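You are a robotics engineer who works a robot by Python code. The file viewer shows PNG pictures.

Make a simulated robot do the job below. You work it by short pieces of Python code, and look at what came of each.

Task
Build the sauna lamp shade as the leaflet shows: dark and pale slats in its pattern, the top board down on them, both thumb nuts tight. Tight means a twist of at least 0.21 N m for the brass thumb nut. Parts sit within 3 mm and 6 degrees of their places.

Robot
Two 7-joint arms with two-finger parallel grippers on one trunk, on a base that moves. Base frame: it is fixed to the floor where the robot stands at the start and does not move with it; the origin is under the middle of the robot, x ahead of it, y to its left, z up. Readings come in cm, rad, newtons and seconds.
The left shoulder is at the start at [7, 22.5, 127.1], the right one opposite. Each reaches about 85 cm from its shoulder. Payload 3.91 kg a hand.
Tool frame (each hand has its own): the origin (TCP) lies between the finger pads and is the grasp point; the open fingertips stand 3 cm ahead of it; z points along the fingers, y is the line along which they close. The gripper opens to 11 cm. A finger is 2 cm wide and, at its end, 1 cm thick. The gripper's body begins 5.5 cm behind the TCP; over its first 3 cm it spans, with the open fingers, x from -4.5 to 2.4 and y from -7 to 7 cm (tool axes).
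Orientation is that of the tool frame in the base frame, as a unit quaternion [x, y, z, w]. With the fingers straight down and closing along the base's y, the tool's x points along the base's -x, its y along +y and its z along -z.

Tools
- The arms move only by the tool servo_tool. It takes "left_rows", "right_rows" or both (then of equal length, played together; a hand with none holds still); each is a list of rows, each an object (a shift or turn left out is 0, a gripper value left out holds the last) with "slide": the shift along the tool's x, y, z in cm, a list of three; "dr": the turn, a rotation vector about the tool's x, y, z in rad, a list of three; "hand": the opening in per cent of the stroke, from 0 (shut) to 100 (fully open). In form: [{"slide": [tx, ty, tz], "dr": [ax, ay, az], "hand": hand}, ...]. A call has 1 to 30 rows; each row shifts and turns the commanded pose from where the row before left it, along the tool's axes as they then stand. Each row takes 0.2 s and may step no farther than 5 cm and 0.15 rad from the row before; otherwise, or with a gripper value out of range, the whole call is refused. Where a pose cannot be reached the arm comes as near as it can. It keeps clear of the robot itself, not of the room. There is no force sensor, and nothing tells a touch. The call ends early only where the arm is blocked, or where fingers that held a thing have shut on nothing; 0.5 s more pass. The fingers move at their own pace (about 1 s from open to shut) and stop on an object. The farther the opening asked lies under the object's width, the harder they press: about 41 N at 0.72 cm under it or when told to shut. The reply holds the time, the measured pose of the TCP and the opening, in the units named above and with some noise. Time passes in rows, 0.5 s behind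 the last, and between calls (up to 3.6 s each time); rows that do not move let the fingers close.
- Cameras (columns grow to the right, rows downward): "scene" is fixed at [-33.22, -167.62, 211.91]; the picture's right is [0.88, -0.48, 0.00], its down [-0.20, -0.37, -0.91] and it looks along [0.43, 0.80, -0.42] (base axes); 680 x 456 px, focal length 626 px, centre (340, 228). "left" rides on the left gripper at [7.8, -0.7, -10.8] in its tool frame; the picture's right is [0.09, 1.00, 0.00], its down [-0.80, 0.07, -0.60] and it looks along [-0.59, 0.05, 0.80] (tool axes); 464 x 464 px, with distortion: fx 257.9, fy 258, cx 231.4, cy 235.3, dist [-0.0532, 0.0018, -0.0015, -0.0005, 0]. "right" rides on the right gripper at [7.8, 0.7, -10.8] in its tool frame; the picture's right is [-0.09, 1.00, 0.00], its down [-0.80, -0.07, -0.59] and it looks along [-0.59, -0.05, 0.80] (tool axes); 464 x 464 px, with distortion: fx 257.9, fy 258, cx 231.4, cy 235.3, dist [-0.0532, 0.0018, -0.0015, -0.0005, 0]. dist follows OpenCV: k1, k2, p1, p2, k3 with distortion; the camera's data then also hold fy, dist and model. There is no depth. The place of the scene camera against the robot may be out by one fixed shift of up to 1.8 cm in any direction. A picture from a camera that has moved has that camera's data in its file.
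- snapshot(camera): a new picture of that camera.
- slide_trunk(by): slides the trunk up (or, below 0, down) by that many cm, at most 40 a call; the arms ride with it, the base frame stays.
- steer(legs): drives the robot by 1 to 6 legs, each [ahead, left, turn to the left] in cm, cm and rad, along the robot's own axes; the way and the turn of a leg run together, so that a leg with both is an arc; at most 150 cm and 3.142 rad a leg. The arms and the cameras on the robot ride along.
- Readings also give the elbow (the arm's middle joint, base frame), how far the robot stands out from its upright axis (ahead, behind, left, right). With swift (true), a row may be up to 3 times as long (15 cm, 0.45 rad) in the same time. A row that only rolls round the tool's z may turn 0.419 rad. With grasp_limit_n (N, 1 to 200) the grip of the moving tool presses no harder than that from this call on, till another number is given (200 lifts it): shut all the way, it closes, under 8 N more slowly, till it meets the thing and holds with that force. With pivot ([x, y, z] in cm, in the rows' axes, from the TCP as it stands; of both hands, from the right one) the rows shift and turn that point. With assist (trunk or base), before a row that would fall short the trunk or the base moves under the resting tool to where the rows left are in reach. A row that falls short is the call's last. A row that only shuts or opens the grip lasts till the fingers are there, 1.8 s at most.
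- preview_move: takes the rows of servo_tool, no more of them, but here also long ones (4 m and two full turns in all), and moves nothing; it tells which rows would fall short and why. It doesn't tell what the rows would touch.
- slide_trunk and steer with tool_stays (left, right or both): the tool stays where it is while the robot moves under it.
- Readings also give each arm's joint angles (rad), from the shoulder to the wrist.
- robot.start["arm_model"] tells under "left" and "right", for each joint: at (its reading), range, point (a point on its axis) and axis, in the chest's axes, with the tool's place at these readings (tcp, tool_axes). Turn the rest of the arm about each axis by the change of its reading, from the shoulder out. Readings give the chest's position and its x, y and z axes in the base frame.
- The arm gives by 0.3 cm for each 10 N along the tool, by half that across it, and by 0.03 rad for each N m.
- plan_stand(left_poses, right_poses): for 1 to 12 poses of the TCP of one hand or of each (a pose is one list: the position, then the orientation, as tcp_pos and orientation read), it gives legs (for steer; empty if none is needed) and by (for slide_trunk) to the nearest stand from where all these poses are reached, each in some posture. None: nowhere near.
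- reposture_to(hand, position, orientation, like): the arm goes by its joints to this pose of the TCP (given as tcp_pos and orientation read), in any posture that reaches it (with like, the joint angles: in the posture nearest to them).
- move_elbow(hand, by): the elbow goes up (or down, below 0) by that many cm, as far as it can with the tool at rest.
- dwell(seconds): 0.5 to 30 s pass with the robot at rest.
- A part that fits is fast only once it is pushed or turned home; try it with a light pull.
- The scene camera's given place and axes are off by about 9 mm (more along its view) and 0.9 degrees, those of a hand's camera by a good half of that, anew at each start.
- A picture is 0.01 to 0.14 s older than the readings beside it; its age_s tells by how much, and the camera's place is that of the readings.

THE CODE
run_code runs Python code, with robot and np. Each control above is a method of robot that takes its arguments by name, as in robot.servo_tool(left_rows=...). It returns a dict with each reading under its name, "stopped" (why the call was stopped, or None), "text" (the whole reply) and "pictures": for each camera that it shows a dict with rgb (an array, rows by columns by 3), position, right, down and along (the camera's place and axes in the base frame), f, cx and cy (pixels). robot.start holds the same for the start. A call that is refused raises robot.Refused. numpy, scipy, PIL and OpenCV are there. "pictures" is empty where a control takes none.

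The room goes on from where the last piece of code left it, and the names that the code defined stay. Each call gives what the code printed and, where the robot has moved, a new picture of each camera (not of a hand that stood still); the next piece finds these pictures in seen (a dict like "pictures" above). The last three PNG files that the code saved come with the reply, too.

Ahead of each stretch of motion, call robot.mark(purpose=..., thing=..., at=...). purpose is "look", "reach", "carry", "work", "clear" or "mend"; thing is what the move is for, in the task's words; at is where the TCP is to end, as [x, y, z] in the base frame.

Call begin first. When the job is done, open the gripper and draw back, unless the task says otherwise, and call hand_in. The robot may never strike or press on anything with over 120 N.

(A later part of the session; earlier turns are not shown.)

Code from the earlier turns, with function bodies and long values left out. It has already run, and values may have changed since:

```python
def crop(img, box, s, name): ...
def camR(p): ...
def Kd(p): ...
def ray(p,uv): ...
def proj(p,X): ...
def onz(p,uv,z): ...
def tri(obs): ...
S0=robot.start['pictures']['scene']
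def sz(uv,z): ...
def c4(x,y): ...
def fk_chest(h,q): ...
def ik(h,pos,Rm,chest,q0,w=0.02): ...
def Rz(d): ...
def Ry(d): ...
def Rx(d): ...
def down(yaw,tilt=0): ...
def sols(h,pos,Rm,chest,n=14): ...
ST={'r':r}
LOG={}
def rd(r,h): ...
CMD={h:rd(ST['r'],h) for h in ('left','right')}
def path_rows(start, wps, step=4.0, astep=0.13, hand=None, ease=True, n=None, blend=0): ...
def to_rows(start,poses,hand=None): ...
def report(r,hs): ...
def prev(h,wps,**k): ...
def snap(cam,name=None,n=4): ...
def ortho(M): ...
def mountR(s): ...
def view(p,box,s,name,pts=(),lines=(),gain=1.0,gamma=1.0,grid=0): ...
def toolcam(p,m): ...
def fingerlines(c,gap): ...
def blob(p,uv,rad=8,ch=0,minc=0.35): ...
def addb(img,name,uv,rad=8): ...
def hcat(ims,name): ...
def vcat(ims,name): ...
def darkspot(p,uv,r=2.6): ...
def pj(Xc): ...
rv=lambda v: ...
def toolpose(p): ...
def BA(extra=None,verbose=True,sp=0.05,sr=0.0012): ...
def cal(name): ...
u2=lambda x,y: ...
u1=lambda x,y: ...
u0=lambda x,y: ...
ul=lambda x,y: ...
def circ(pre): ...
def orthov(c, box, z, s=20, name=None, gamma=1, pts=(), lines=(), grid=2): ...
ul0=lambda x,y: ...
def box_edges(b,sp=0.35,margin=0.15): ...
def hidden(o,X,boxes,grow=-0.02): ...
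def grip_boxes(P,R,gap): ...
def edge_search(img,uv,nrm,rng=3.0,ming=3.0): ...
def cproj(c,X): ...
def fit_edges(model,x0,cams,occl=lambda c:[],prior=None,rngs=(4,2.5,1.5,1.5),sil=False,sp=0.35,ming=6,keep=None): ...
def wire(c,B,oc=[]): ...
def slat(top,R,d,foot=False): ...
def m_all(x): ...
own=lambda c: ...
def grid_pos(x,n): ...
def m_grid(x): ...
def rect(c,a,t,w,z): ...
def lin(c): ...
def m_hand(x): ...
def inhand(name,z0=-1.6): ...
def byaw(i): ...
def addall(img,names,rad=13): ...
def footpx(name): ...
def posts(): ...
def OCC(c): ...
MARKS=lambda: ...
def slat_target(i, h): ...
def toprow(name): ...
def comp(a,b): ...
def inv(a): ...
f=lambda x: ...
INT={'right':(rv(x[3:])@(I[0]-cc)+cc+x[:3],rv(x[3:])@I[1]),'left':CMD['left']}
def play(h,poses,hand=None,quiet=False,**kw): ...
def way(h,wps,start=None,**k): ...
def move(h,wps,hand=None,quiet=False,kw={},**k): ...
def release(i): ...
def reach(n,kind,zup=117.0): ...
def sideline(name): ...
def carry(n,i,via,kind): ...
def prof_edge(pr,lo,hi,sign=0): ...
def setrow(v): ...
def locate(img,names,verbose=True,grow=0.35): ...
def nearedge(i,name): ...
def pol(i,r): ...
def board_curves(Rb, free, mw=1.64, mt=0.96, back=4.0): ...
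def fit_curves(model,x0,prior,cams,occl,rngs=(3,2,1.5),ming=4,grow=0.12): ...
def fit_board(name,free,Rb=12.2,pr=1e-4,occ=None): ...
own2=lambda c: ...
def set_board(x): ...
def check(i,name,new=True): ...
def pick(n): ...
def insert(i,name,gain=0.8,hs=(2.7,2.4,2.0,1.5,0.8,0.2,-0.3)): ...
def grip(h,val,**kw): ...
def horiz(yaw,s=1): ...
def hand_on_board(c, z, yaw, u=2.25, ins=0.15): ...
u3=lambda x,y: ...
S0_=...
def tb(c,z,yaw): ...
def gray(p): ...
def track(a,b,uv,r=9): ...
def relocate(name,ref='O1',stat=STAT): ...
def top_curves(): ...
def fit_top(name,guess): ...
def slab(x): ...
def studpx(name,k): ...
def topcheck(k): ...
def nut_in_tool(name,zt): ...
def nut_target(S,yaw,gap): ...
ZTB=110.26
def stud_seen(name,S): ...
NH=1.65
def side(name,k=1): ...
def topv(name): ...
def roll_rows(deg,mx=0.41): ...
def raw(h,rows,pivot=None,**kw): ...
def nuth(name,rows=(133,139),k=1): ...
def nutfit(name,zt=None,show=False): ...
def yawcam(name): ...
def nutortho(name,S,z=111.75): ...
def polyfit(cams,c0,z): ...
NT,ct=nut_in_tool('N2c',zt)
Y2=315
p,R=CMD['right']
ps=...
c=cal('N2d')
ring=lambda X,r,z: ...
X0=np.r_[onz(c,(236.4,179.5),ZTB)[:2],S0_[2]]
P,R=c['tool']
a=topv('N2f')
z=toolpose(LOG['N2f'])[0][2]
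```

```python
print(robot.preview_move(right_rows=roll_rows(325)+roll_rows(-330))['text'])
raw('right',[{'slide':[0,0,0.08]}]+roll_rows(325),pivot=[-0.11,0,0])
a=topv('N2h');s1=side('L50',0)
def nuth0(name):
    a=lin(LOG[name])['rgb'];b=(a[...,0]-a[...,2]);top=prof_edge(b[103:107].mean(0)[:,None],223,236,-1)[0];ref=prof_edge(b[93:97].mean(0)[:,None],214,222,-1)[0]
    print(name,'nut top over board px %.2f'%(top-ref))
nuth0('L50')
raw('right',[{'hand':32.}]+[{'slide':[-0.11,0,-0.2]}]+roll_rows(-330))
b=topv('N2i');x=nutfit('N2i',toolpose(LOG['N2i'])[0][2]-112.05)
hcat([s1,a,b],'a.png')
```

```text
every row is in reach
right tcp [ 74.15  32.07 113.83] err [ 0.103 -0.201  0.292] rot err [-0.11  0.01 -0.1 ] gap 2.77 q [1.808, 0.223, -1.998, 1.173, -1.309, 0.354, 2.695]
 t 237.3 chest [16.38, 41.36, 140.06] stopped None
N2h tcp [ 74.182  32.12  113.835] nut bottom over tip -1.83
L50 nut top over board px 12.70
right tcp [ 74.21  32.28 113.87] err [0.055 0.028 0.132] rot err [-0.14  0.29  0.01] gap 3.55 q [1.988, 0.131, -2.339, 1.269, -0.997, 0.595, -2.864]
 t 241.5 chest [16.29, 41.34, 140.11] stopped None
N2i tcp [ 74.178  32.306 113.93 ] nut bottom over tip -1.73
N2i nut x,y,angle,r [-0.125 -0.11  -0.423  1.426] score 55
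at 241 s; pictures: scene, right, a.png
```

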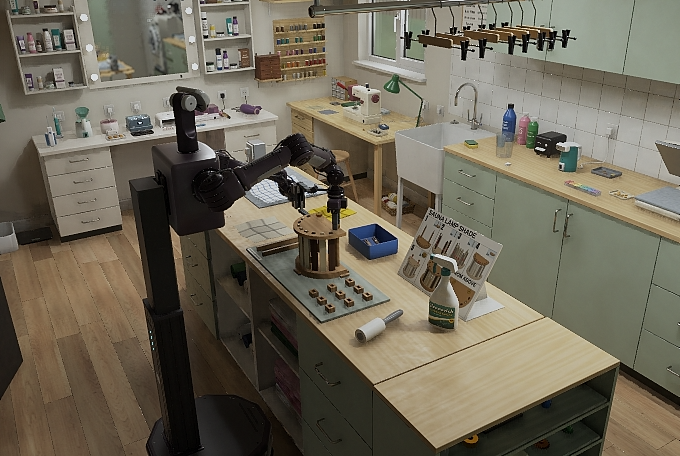

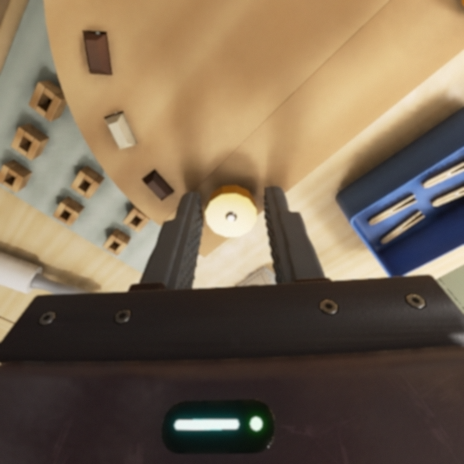

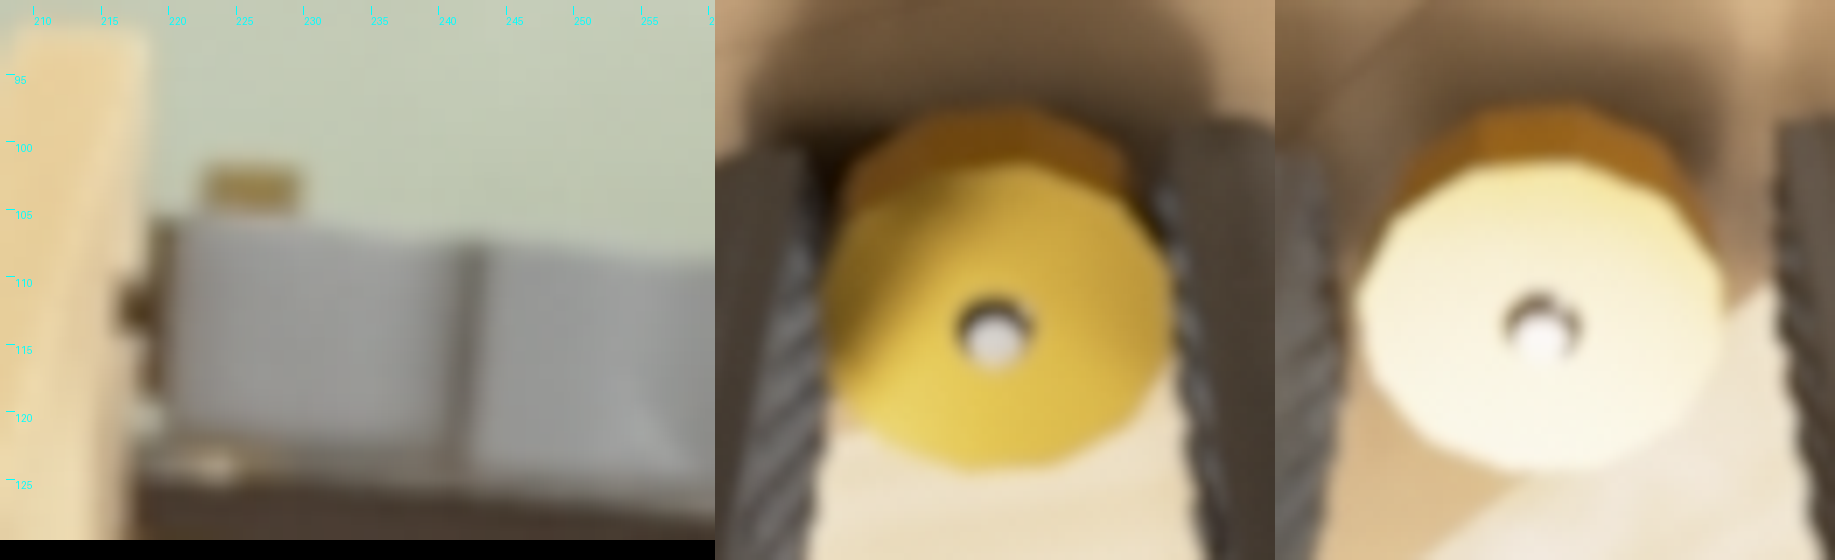

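```python
ztop=112.05;ims=[]
for k in range(3):
    d=np.clip(0.6*x[:2],-.15,.15)
    r=raw('right',[{'slide':[float(d[0]),float(d[1]),0.04]},{'hand':0.}]+roll_rows(330));ztop-=0.092
    ims.append(topv('N2j%d'%k));y=nutfit('N2j%d'%k,toolpose(LOG['N2j%d'%k])[0][2]-ztop);s1=side('L51%d'%k,0);nuth0('L51%d'%k);print('yaw lag',yawcam('N2j%d'%k))
    if r['stopped'] or abs(y[2])>4 or k==2: break
    r=raw('right',[{'hand':32.}]+roll_rows(-330))
    if r['stopped']: break
    topv('N2k%d'%k);x=nutfit('N2k%d'%k,toolpose(LOG['N2k%d'%k])[0][2]-ztop)
hcat(ims,'a.png');s1.save('b.png')
```

```text
right tcp [ 74.23  32.17 113.71] err [0.06  0.017 0.012] rot err [-0.11  0.01 -0.33] gap 2.77 q [1.78, 0.232, -1.951, 1.157, -1.346, 0.316, 2.672]
 t 246.0 chest [16.29, 41.42, 139.99] stopped None
N2j0 tcp [ 74.193  32.199 113.717] nut bottom over tip -1.95
N2j0 nut x,y,angle,r [0.03  0.007 0.773 1.4  ] score 45
L510 nut top over board px 11.94
yaw lag -0.21882385575758298
right tcp [ 74.15  32.14 113.77] err [-0.02  -0.013  0.072] rot err [ 0.18 -0.19  0.12] gap 3.56 q [1.988, 0.143, -2.334, 1.279, -0.991, 0.581, -2.864]
 t 250.3 chest [16.38, 41.36, 140.16] stopped None
N2k0 tcp [ 74.214  32.187 113.804] nut bottom over tip -1.86
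N2k0 nut x,y,angle,r [ 0.023 -0.007 -0.935  1.424] score 54
right tcp [ 74.25  32.15 113.66] err [ 0.093 -0.008  0.002] rot err [ 0.    0.   -0.21] gap 2.76 q [1.784, 0.23, -1.962, 1.161, -1.333, 0.323, 2.677]
 t 254.9 chest [16.36, 41.35, 140.13] stopped None
N2j1 tcp [ 74.25   32.256 113.675] nut bottom over tip -1.99
N2j1 nut x,y,angle,r [-0.02   0.006  0.606  1.402] score 44
L511 nut top over board px 10.97
yaw lag -0.1379425874532897
right tcp [ 74.23  32.09 113.82] err [ 0.073 -0.068  0.162] rot err [-0.11  0.04  0.01] gap 3.57 q [1.997, 0.131, -2.353, 1.276, -0.979, 0.6, -2.854]
 t 259.4 chest [16.39, 41.35, 140.08] stopped None
N2k1 tcp [ 74.211  32.166 113.756] nut bottom over tip -1.91
N2k1 nut x,y,angle,r [-0.015  0.057  0.671  1.413] score 56
right tcp [ 74.32  31.99 113.6 ] err [ 0.134 -0.189 -0.018] rot err [-0.11  0.01 -0.21] gap 2.77 q [1.784, 0.23, -1.957, 1.155, -1.34, 0.319, 2.672]
 t 264.0 chest [16.33, 41.41, 139.92] stopped None
N2j2 tcp [ 74.331  32.151 113.705] nut bottom over tip -1.96
N2j2 nut x,y,angle,r [-0.074  0.011 -0.978  1.4  ] score 44
L512 nut top over board px 10.56
yaw lag -0.1209770119156635
at 264 s; pictures: scene, right, a.png, b.png
```

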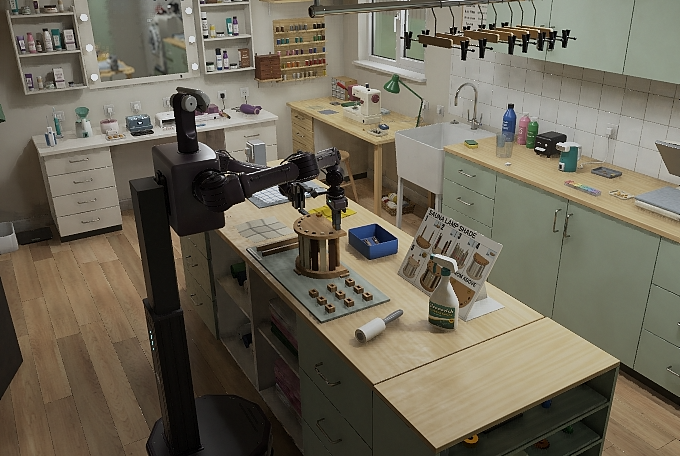

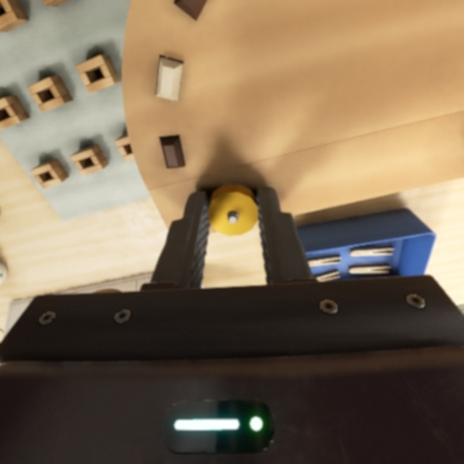

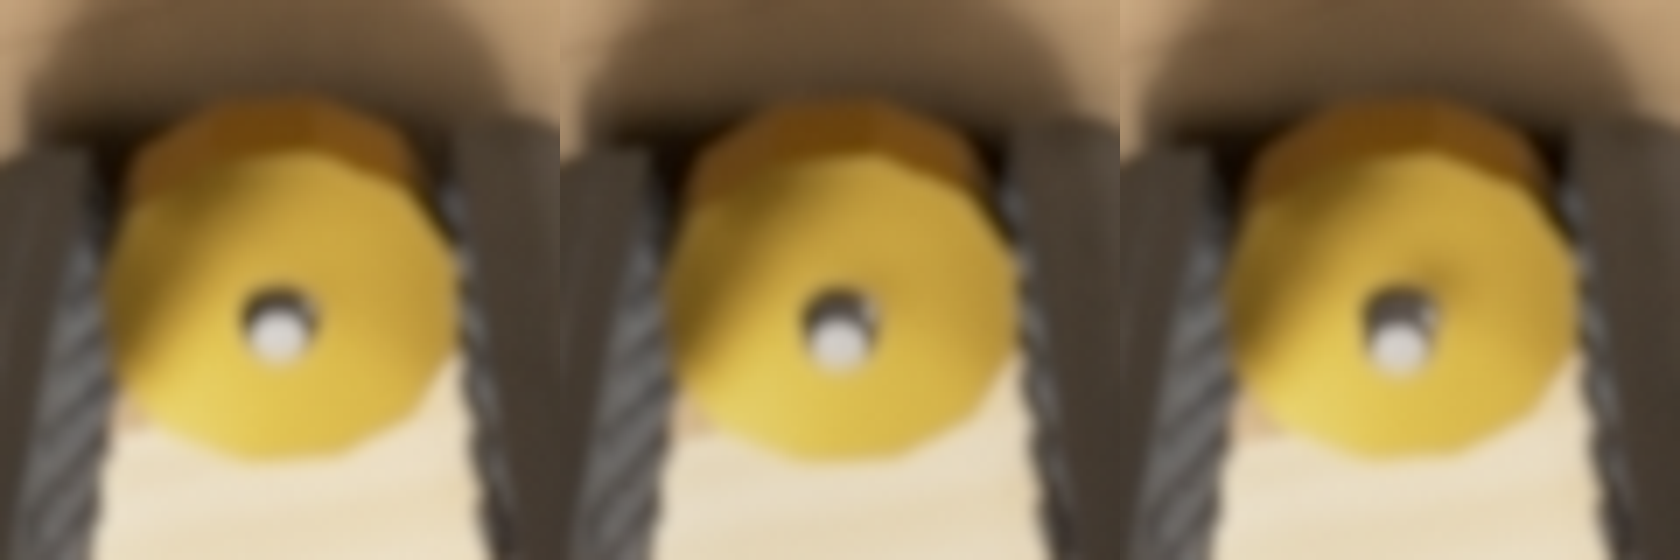

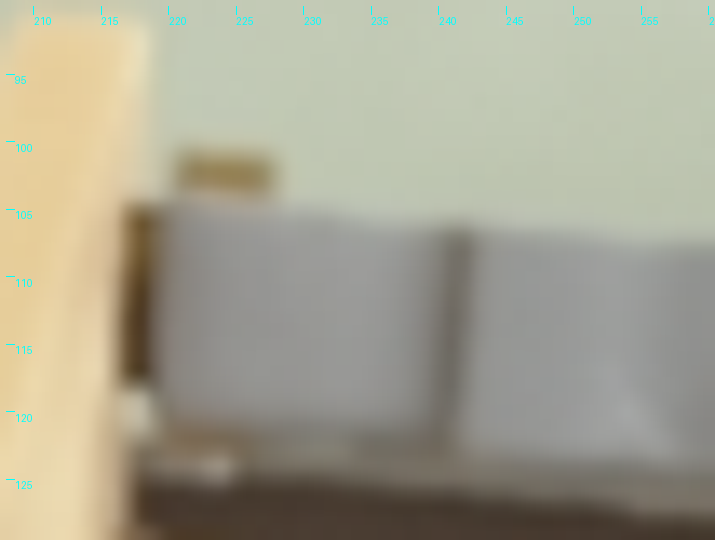

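```python
r=raw('right',[{'hand':32.}]+roll_rows(-180))
topv('N2l');x=nutfit('N2l',toolpose(LOG['N2l'])[0][2]-ztop);d=np.clip(0.6*x[:2],-.15,.15)
ims=[];tot=0
for k,deg in enumerate((50,25,25,25,25,25)):
    pre=[{'slide':[float(d[0]),float(d[1]),0]},{'hand':0.}] if k==0 else []
    r=raw('right',pre+roll_rows(deg,0.2),grasp_limit_n=36);tot+=deg;n='N2m%d'%k
    ims.append(topv(n));y=nutfit(n,toolpose(LOG[n])[0][2]-ztop);lag=yawcam(n);print(tot,'yaw lag %.2f'%lag)
    if r['stopped'] or lag>0.45 or abs(y[2])>6: break
hcat(ims[-3:],'a.png');side('L52',0).save('b.png')
```

```text
right tcp [ 74.31  32.   113.65] err [ 0.124 -0.179  0.032] rot err [ 0.1  -0.12  0.13] gap 3.55 q [1.93, 0.175, -2.231, 1.243, -1.101, 0.518, -0.321]
 t 266.8 chest [16.36, 41.41, 140.26] stopped None
N2l tcp [ 74.216  32.147 113.708] nut bottom over tip -1.96
N2l nut x,y,angle,r [ 0.141  0.035 -0.003  1.395] score 42
right tcp [ 74.34  32.03 113.66] err [ 0.075 -0.114  0.042] rot err [ 0.2  -0.11 -0.51] gap 2.73 q [1.826, 0.216, -2.042, 1.178, -1.272, 0.384, 0.445]
 t 269.3 chest [16.36, 41.4, 140.26] stopped None
N2m0 tcp [ 74.275  32.17  113.745] nut bottom over tip -1.92
N2m0 nut x,y,angle,r [0.04  0.003 0.348 1.382] score 49
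50 yaw lag -0.32
right tcp [ 74.34  32.03 113.65] err [ 0.075 -0.114  0.032] rot err [ 0.17 -0.15 -0.38] gap 2.73 q [1.815, 0.22, -2.018, 1.171, -1.293, 0.367, 0.867]
 t 270.2 chest [16.4, 41.33, 140.13] stopped None
N2m1 tcp [ 74.244  32.138 113.745] nut bottom over tip -1.92
N2m1 nut x,y,angle,r [ 0.042 -0.002  0.302  1.39 ] score 47
75 yaw lag -0.19
right tcp [ 74.35  32.03 113.64] err [ 0.085 -0.114  0.022] rot err [ 0.   0.  -0.2] gap 2.73 q [1.829, 0.215, -2.042, 1.178, -1.276, 0.386, 1.314]
 t 271.1 chest [16.39, 41.4, 139.95] stopped None
N2m2 tcp [ 74.342  32.171 113.72 ] nut bottom over tip -1.94
N2m2 nut x,y,angle,r [ 0.064  0.007 -0.64   1.392] score 46
100 yaw lag -0.10
right tcp [ 74.36  32.03 113.64] err [ 0.095 -0.114  0.022] rot err [ 0.04 -0.11  0.03] gap 2.73 q [1.806, 0.22, -2.004, 1.164, -1.306, 0.354, 1.73]
 t 272.1 chest [16.34, 41.44, 140.13] stopped None
N2m3 tcp [ 74.385  32.208 113.658] nut bottom over tip -2.01
N2m3 nut x,y,angle,r [0.09  0.004 0.147 1.41 ] score 52
125 yaw lag -0.01
right tcp [ 74.35  32.04 113.64] err [ 0.085 -0.104  0.022] rot err [-0.15  0.21  0.62] gap 2.74 q [1.827, 0.209, -2.042, 1.169, -1.281, 0.387, 2.169]
 t 273.0 chest [16.35, 41.44, 140.11] stopped None
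N2m4 tcp [ 74.396  32.159 113.712] nut bottom over tip -1.95
N2m4 nut x,y,angle,r [ 0.092  0.005 -2.295  1.418] score 47
150 yaw lag 0.65
at 273 s; pictures: scene, right, a.png, b.png
```

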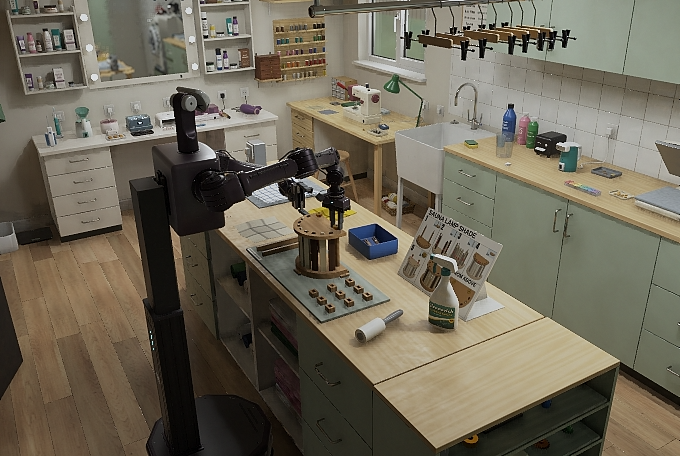

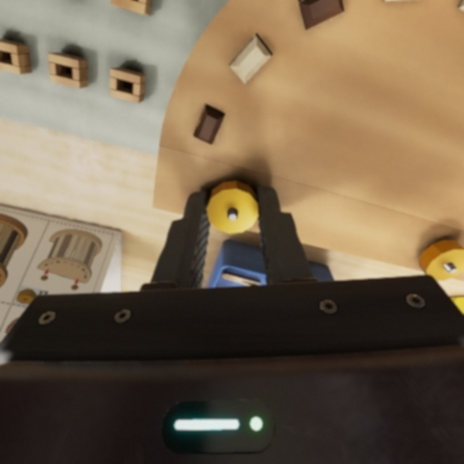

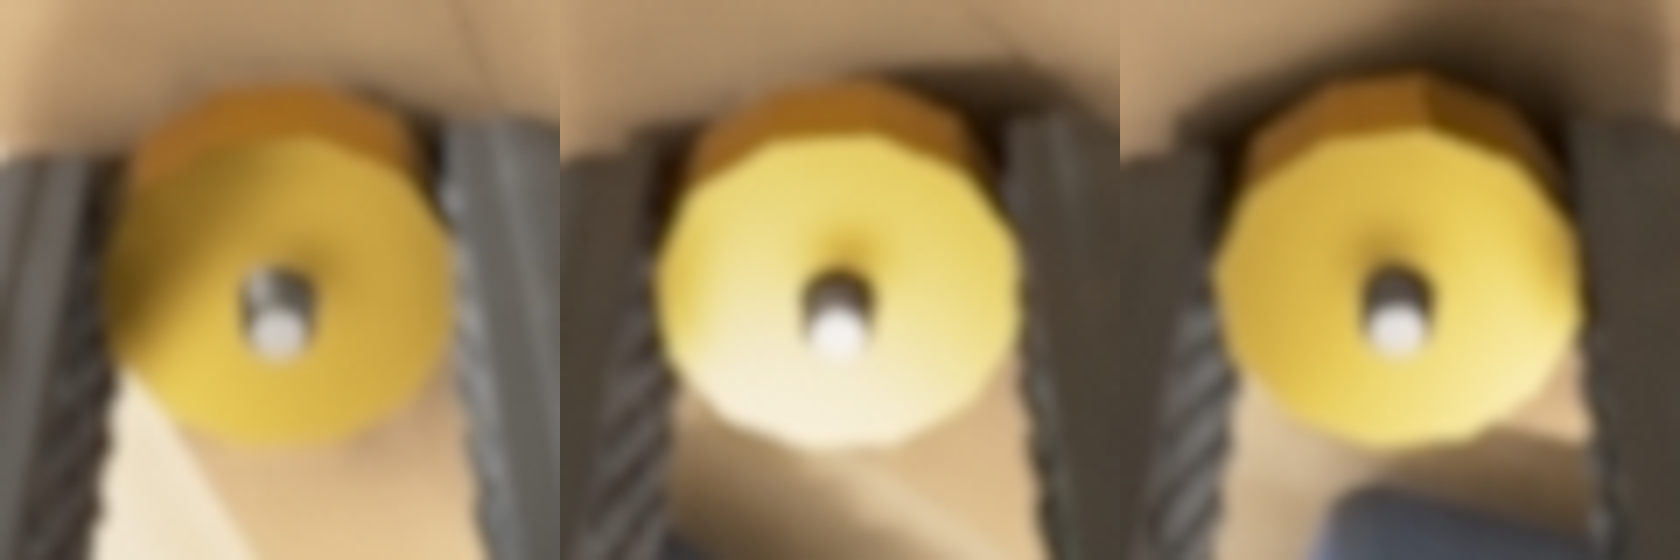

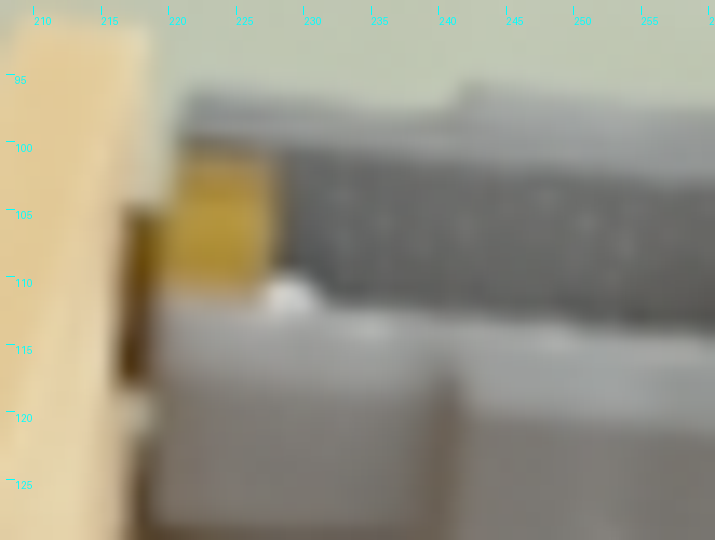

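```python
r=raw('right',roll_rows(14,0.09),grasp_limit_n=36)
a=topv('N2n');y=nutfit('N2n',toolpose(LOG['N2n'])[0][2]-ztop);print('lag',yawcam('N2n'))
hcat([nutortho(n,X0) for n in('N2m3','N2m4','N2n')],'a.png')
```

```text
right tcp [ 74.36  32.02 113.65] err [ 0.095 -0.124  0.032] rot err [0.   0.   0.31] gap 2.8 q [1.815, 0.218, -2.019, 1.169, -1.295, 0.368, 2.41]
 t 274.3 chest [16.37, 41.45, 140.12] stopped None
N2n tcp [ 74.335  32.107 113.723] nut bottom over tip -1.94
N2n nut x,y,angle,r [  0.184   0.005 -13.348   1.4  ] score 46
lag 0.38756484358044185
at 274 s; pictures: scene, right, a.png
```

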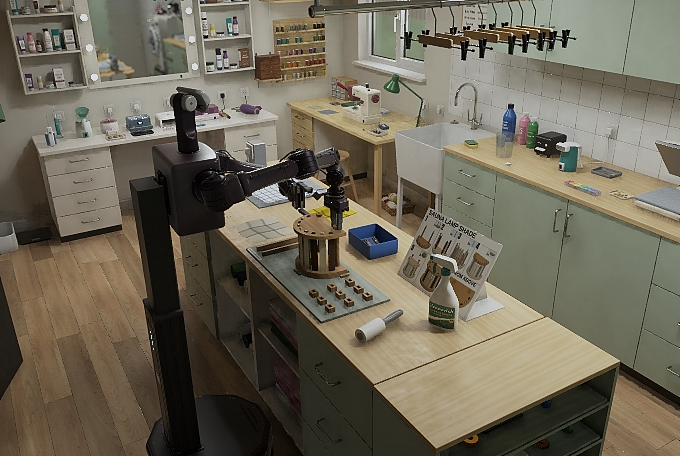

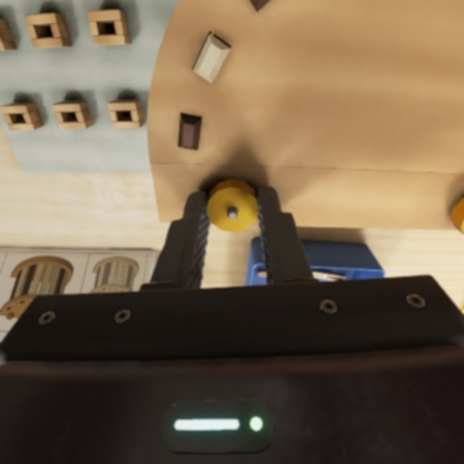

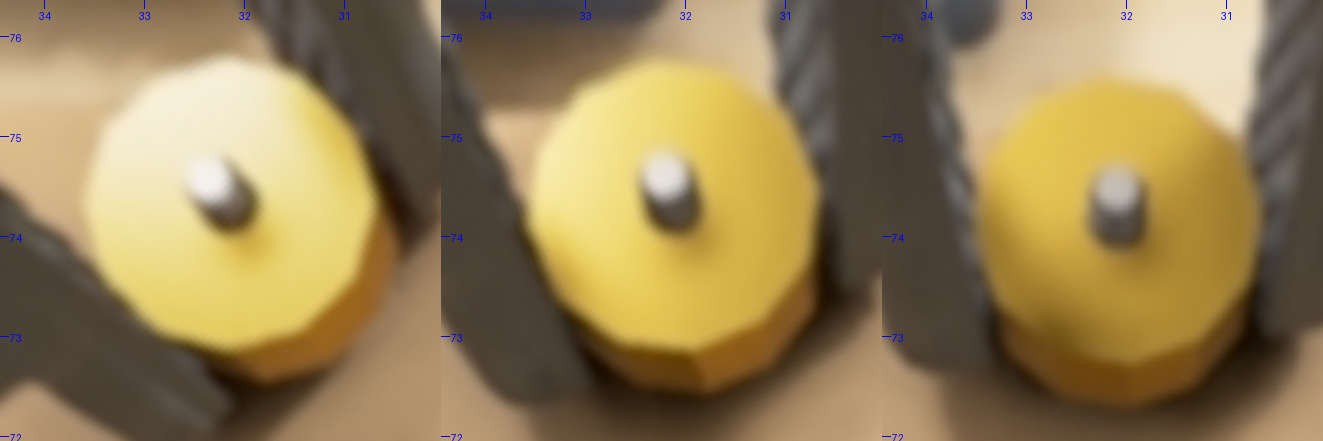

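```python
robot.mark(purpose='clear',thing='lamp shade',at=[63,33,127])
grip('right',32);snap('right','N2o',2);print('lag after release',yawcam('N2o'))
p,R=CMD['right'];pl,Rl=CMD['left']
pr_=[(p+[0,0,1.2],R),(p+[0,0,3.2],R)];pr_+=way('right',[([63,33,127],R)],start=pr_[-1],n=6)
pl_=way('left',[(pl+[-10,9,5],Rl)],n=8)
rr=to_rows(CMD['right'],pr_);rr[3]['hand']=100.;rl=to_rows(CMD['left'],pl_)
t=robot.preview_move(left_rows=rl,right_rows=rr)['text'];print(t)
if 'every row' in t:
    r=robot.servo_tool(left_rows=rl,right_rows=rr);ST['r']=r;CMD['right']=pr_[-1];CMD['left']=pl_[-1];report(r,['left','right'])
snap('right','F1',6);snap('left','F2',6);SF=snap('scene','F3',8)
view(LOG['F1'],(130,60,430,290),4,None).rotate(180).save('a.png')
view(LOG['F2'],(0,0,260,230),4,None).rotate(90,expand=True).save('b.png')
hcat([view(S0,(230,180,520,360),2.6,None),view(SF,(230,180,520,360),2.6,None)],'c.png')
```

```text
right tcp [ 74.29  32.2  113.65] err [0.025 0.056 0.032] rot err [-0.12  0.11 -0.16] gap 3.52 q [1.815, 0.216, -2.018, 1.168, -1.299, 0.368, 2.419]
 t 275.3 chest [16.32, 41.47, 140.12] stopped None
lag after release -0.15244156638319245
every row is in reach
left tcp [ 64.31  69.08 117.84] err [ 0.175  0.078 -0.096] rot err [ 0.06  0.19 -0.5 ] gap 10.96 q [0.895, 1.197, -1.161, 1.354, -0.822, 1.367, -1.103]
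right tcp [ 63.03  33.1  127.23] err [0.03 0.1  0.23] rot err [-0.01  0.11 -0.16] gap 10.97 q [2.283, 0.377, -2.044, 1.745, -1.278, 0.611, 2.77]
 t 277.8 chest [16.23, 41.43, 140.03] stopped None
at 278 s; pictures: scene, right, left, a.png, b.png, c.png
```

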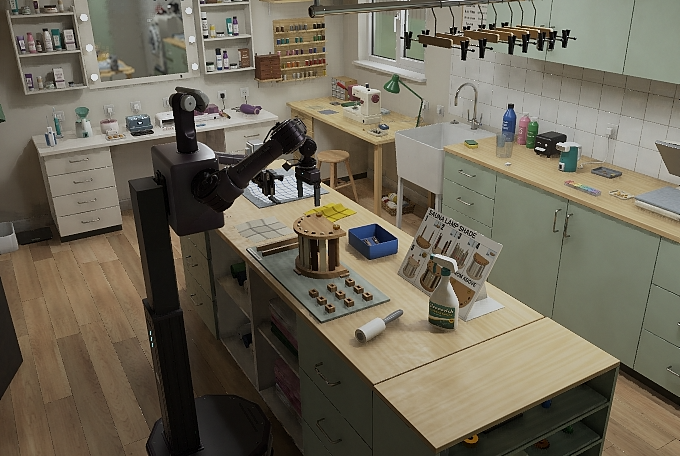

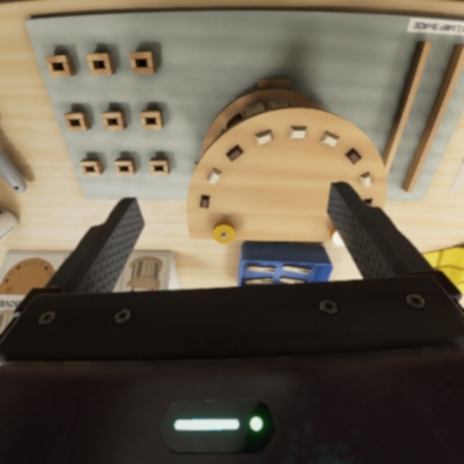

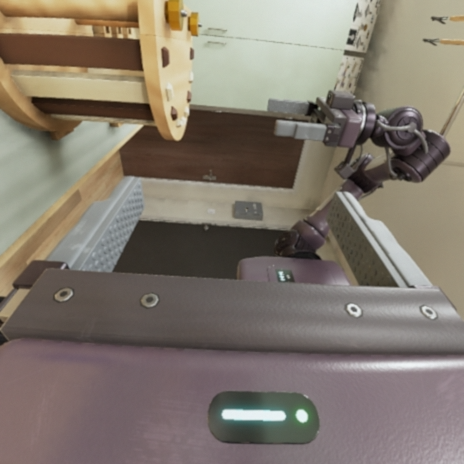

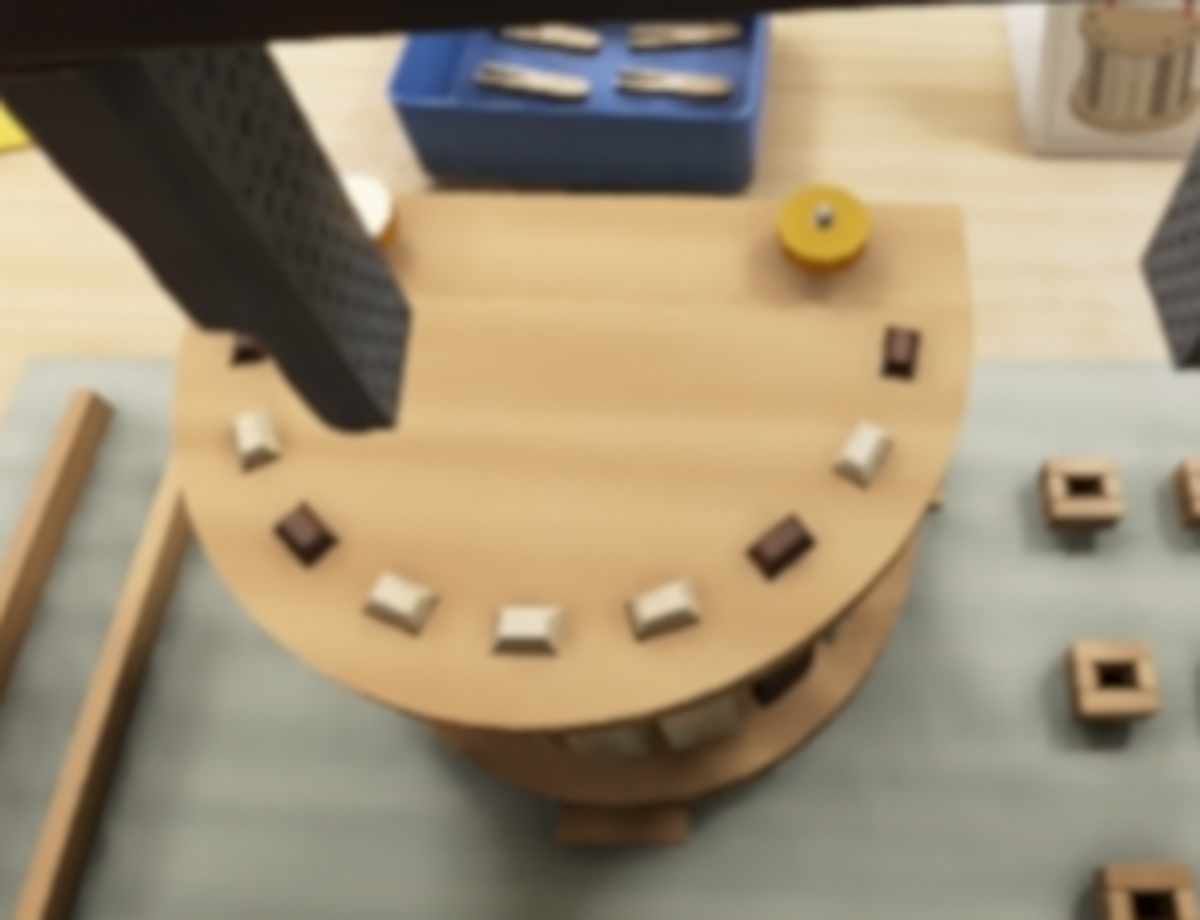

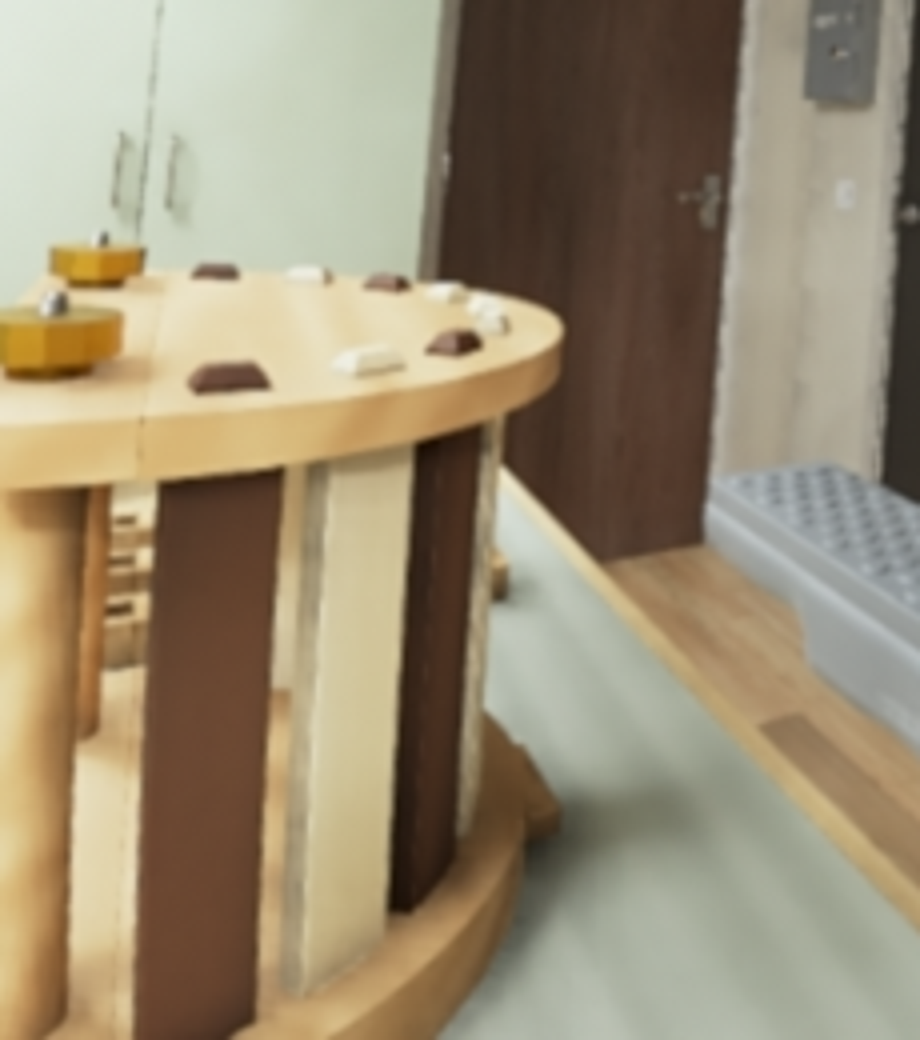

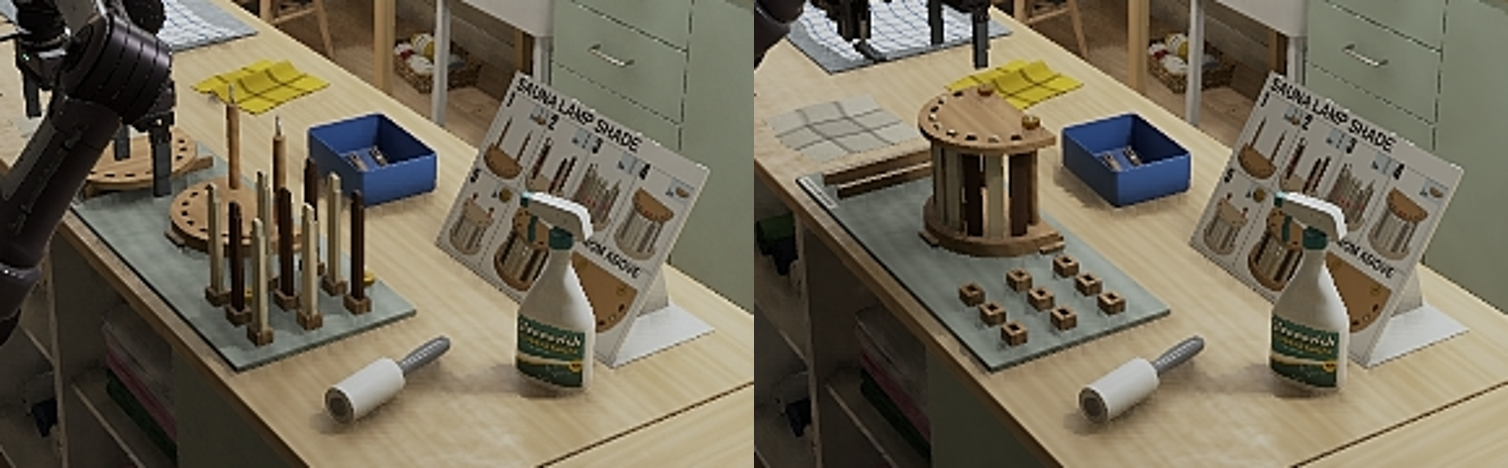

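Request:
hand_in()

```text
Handed in.
```

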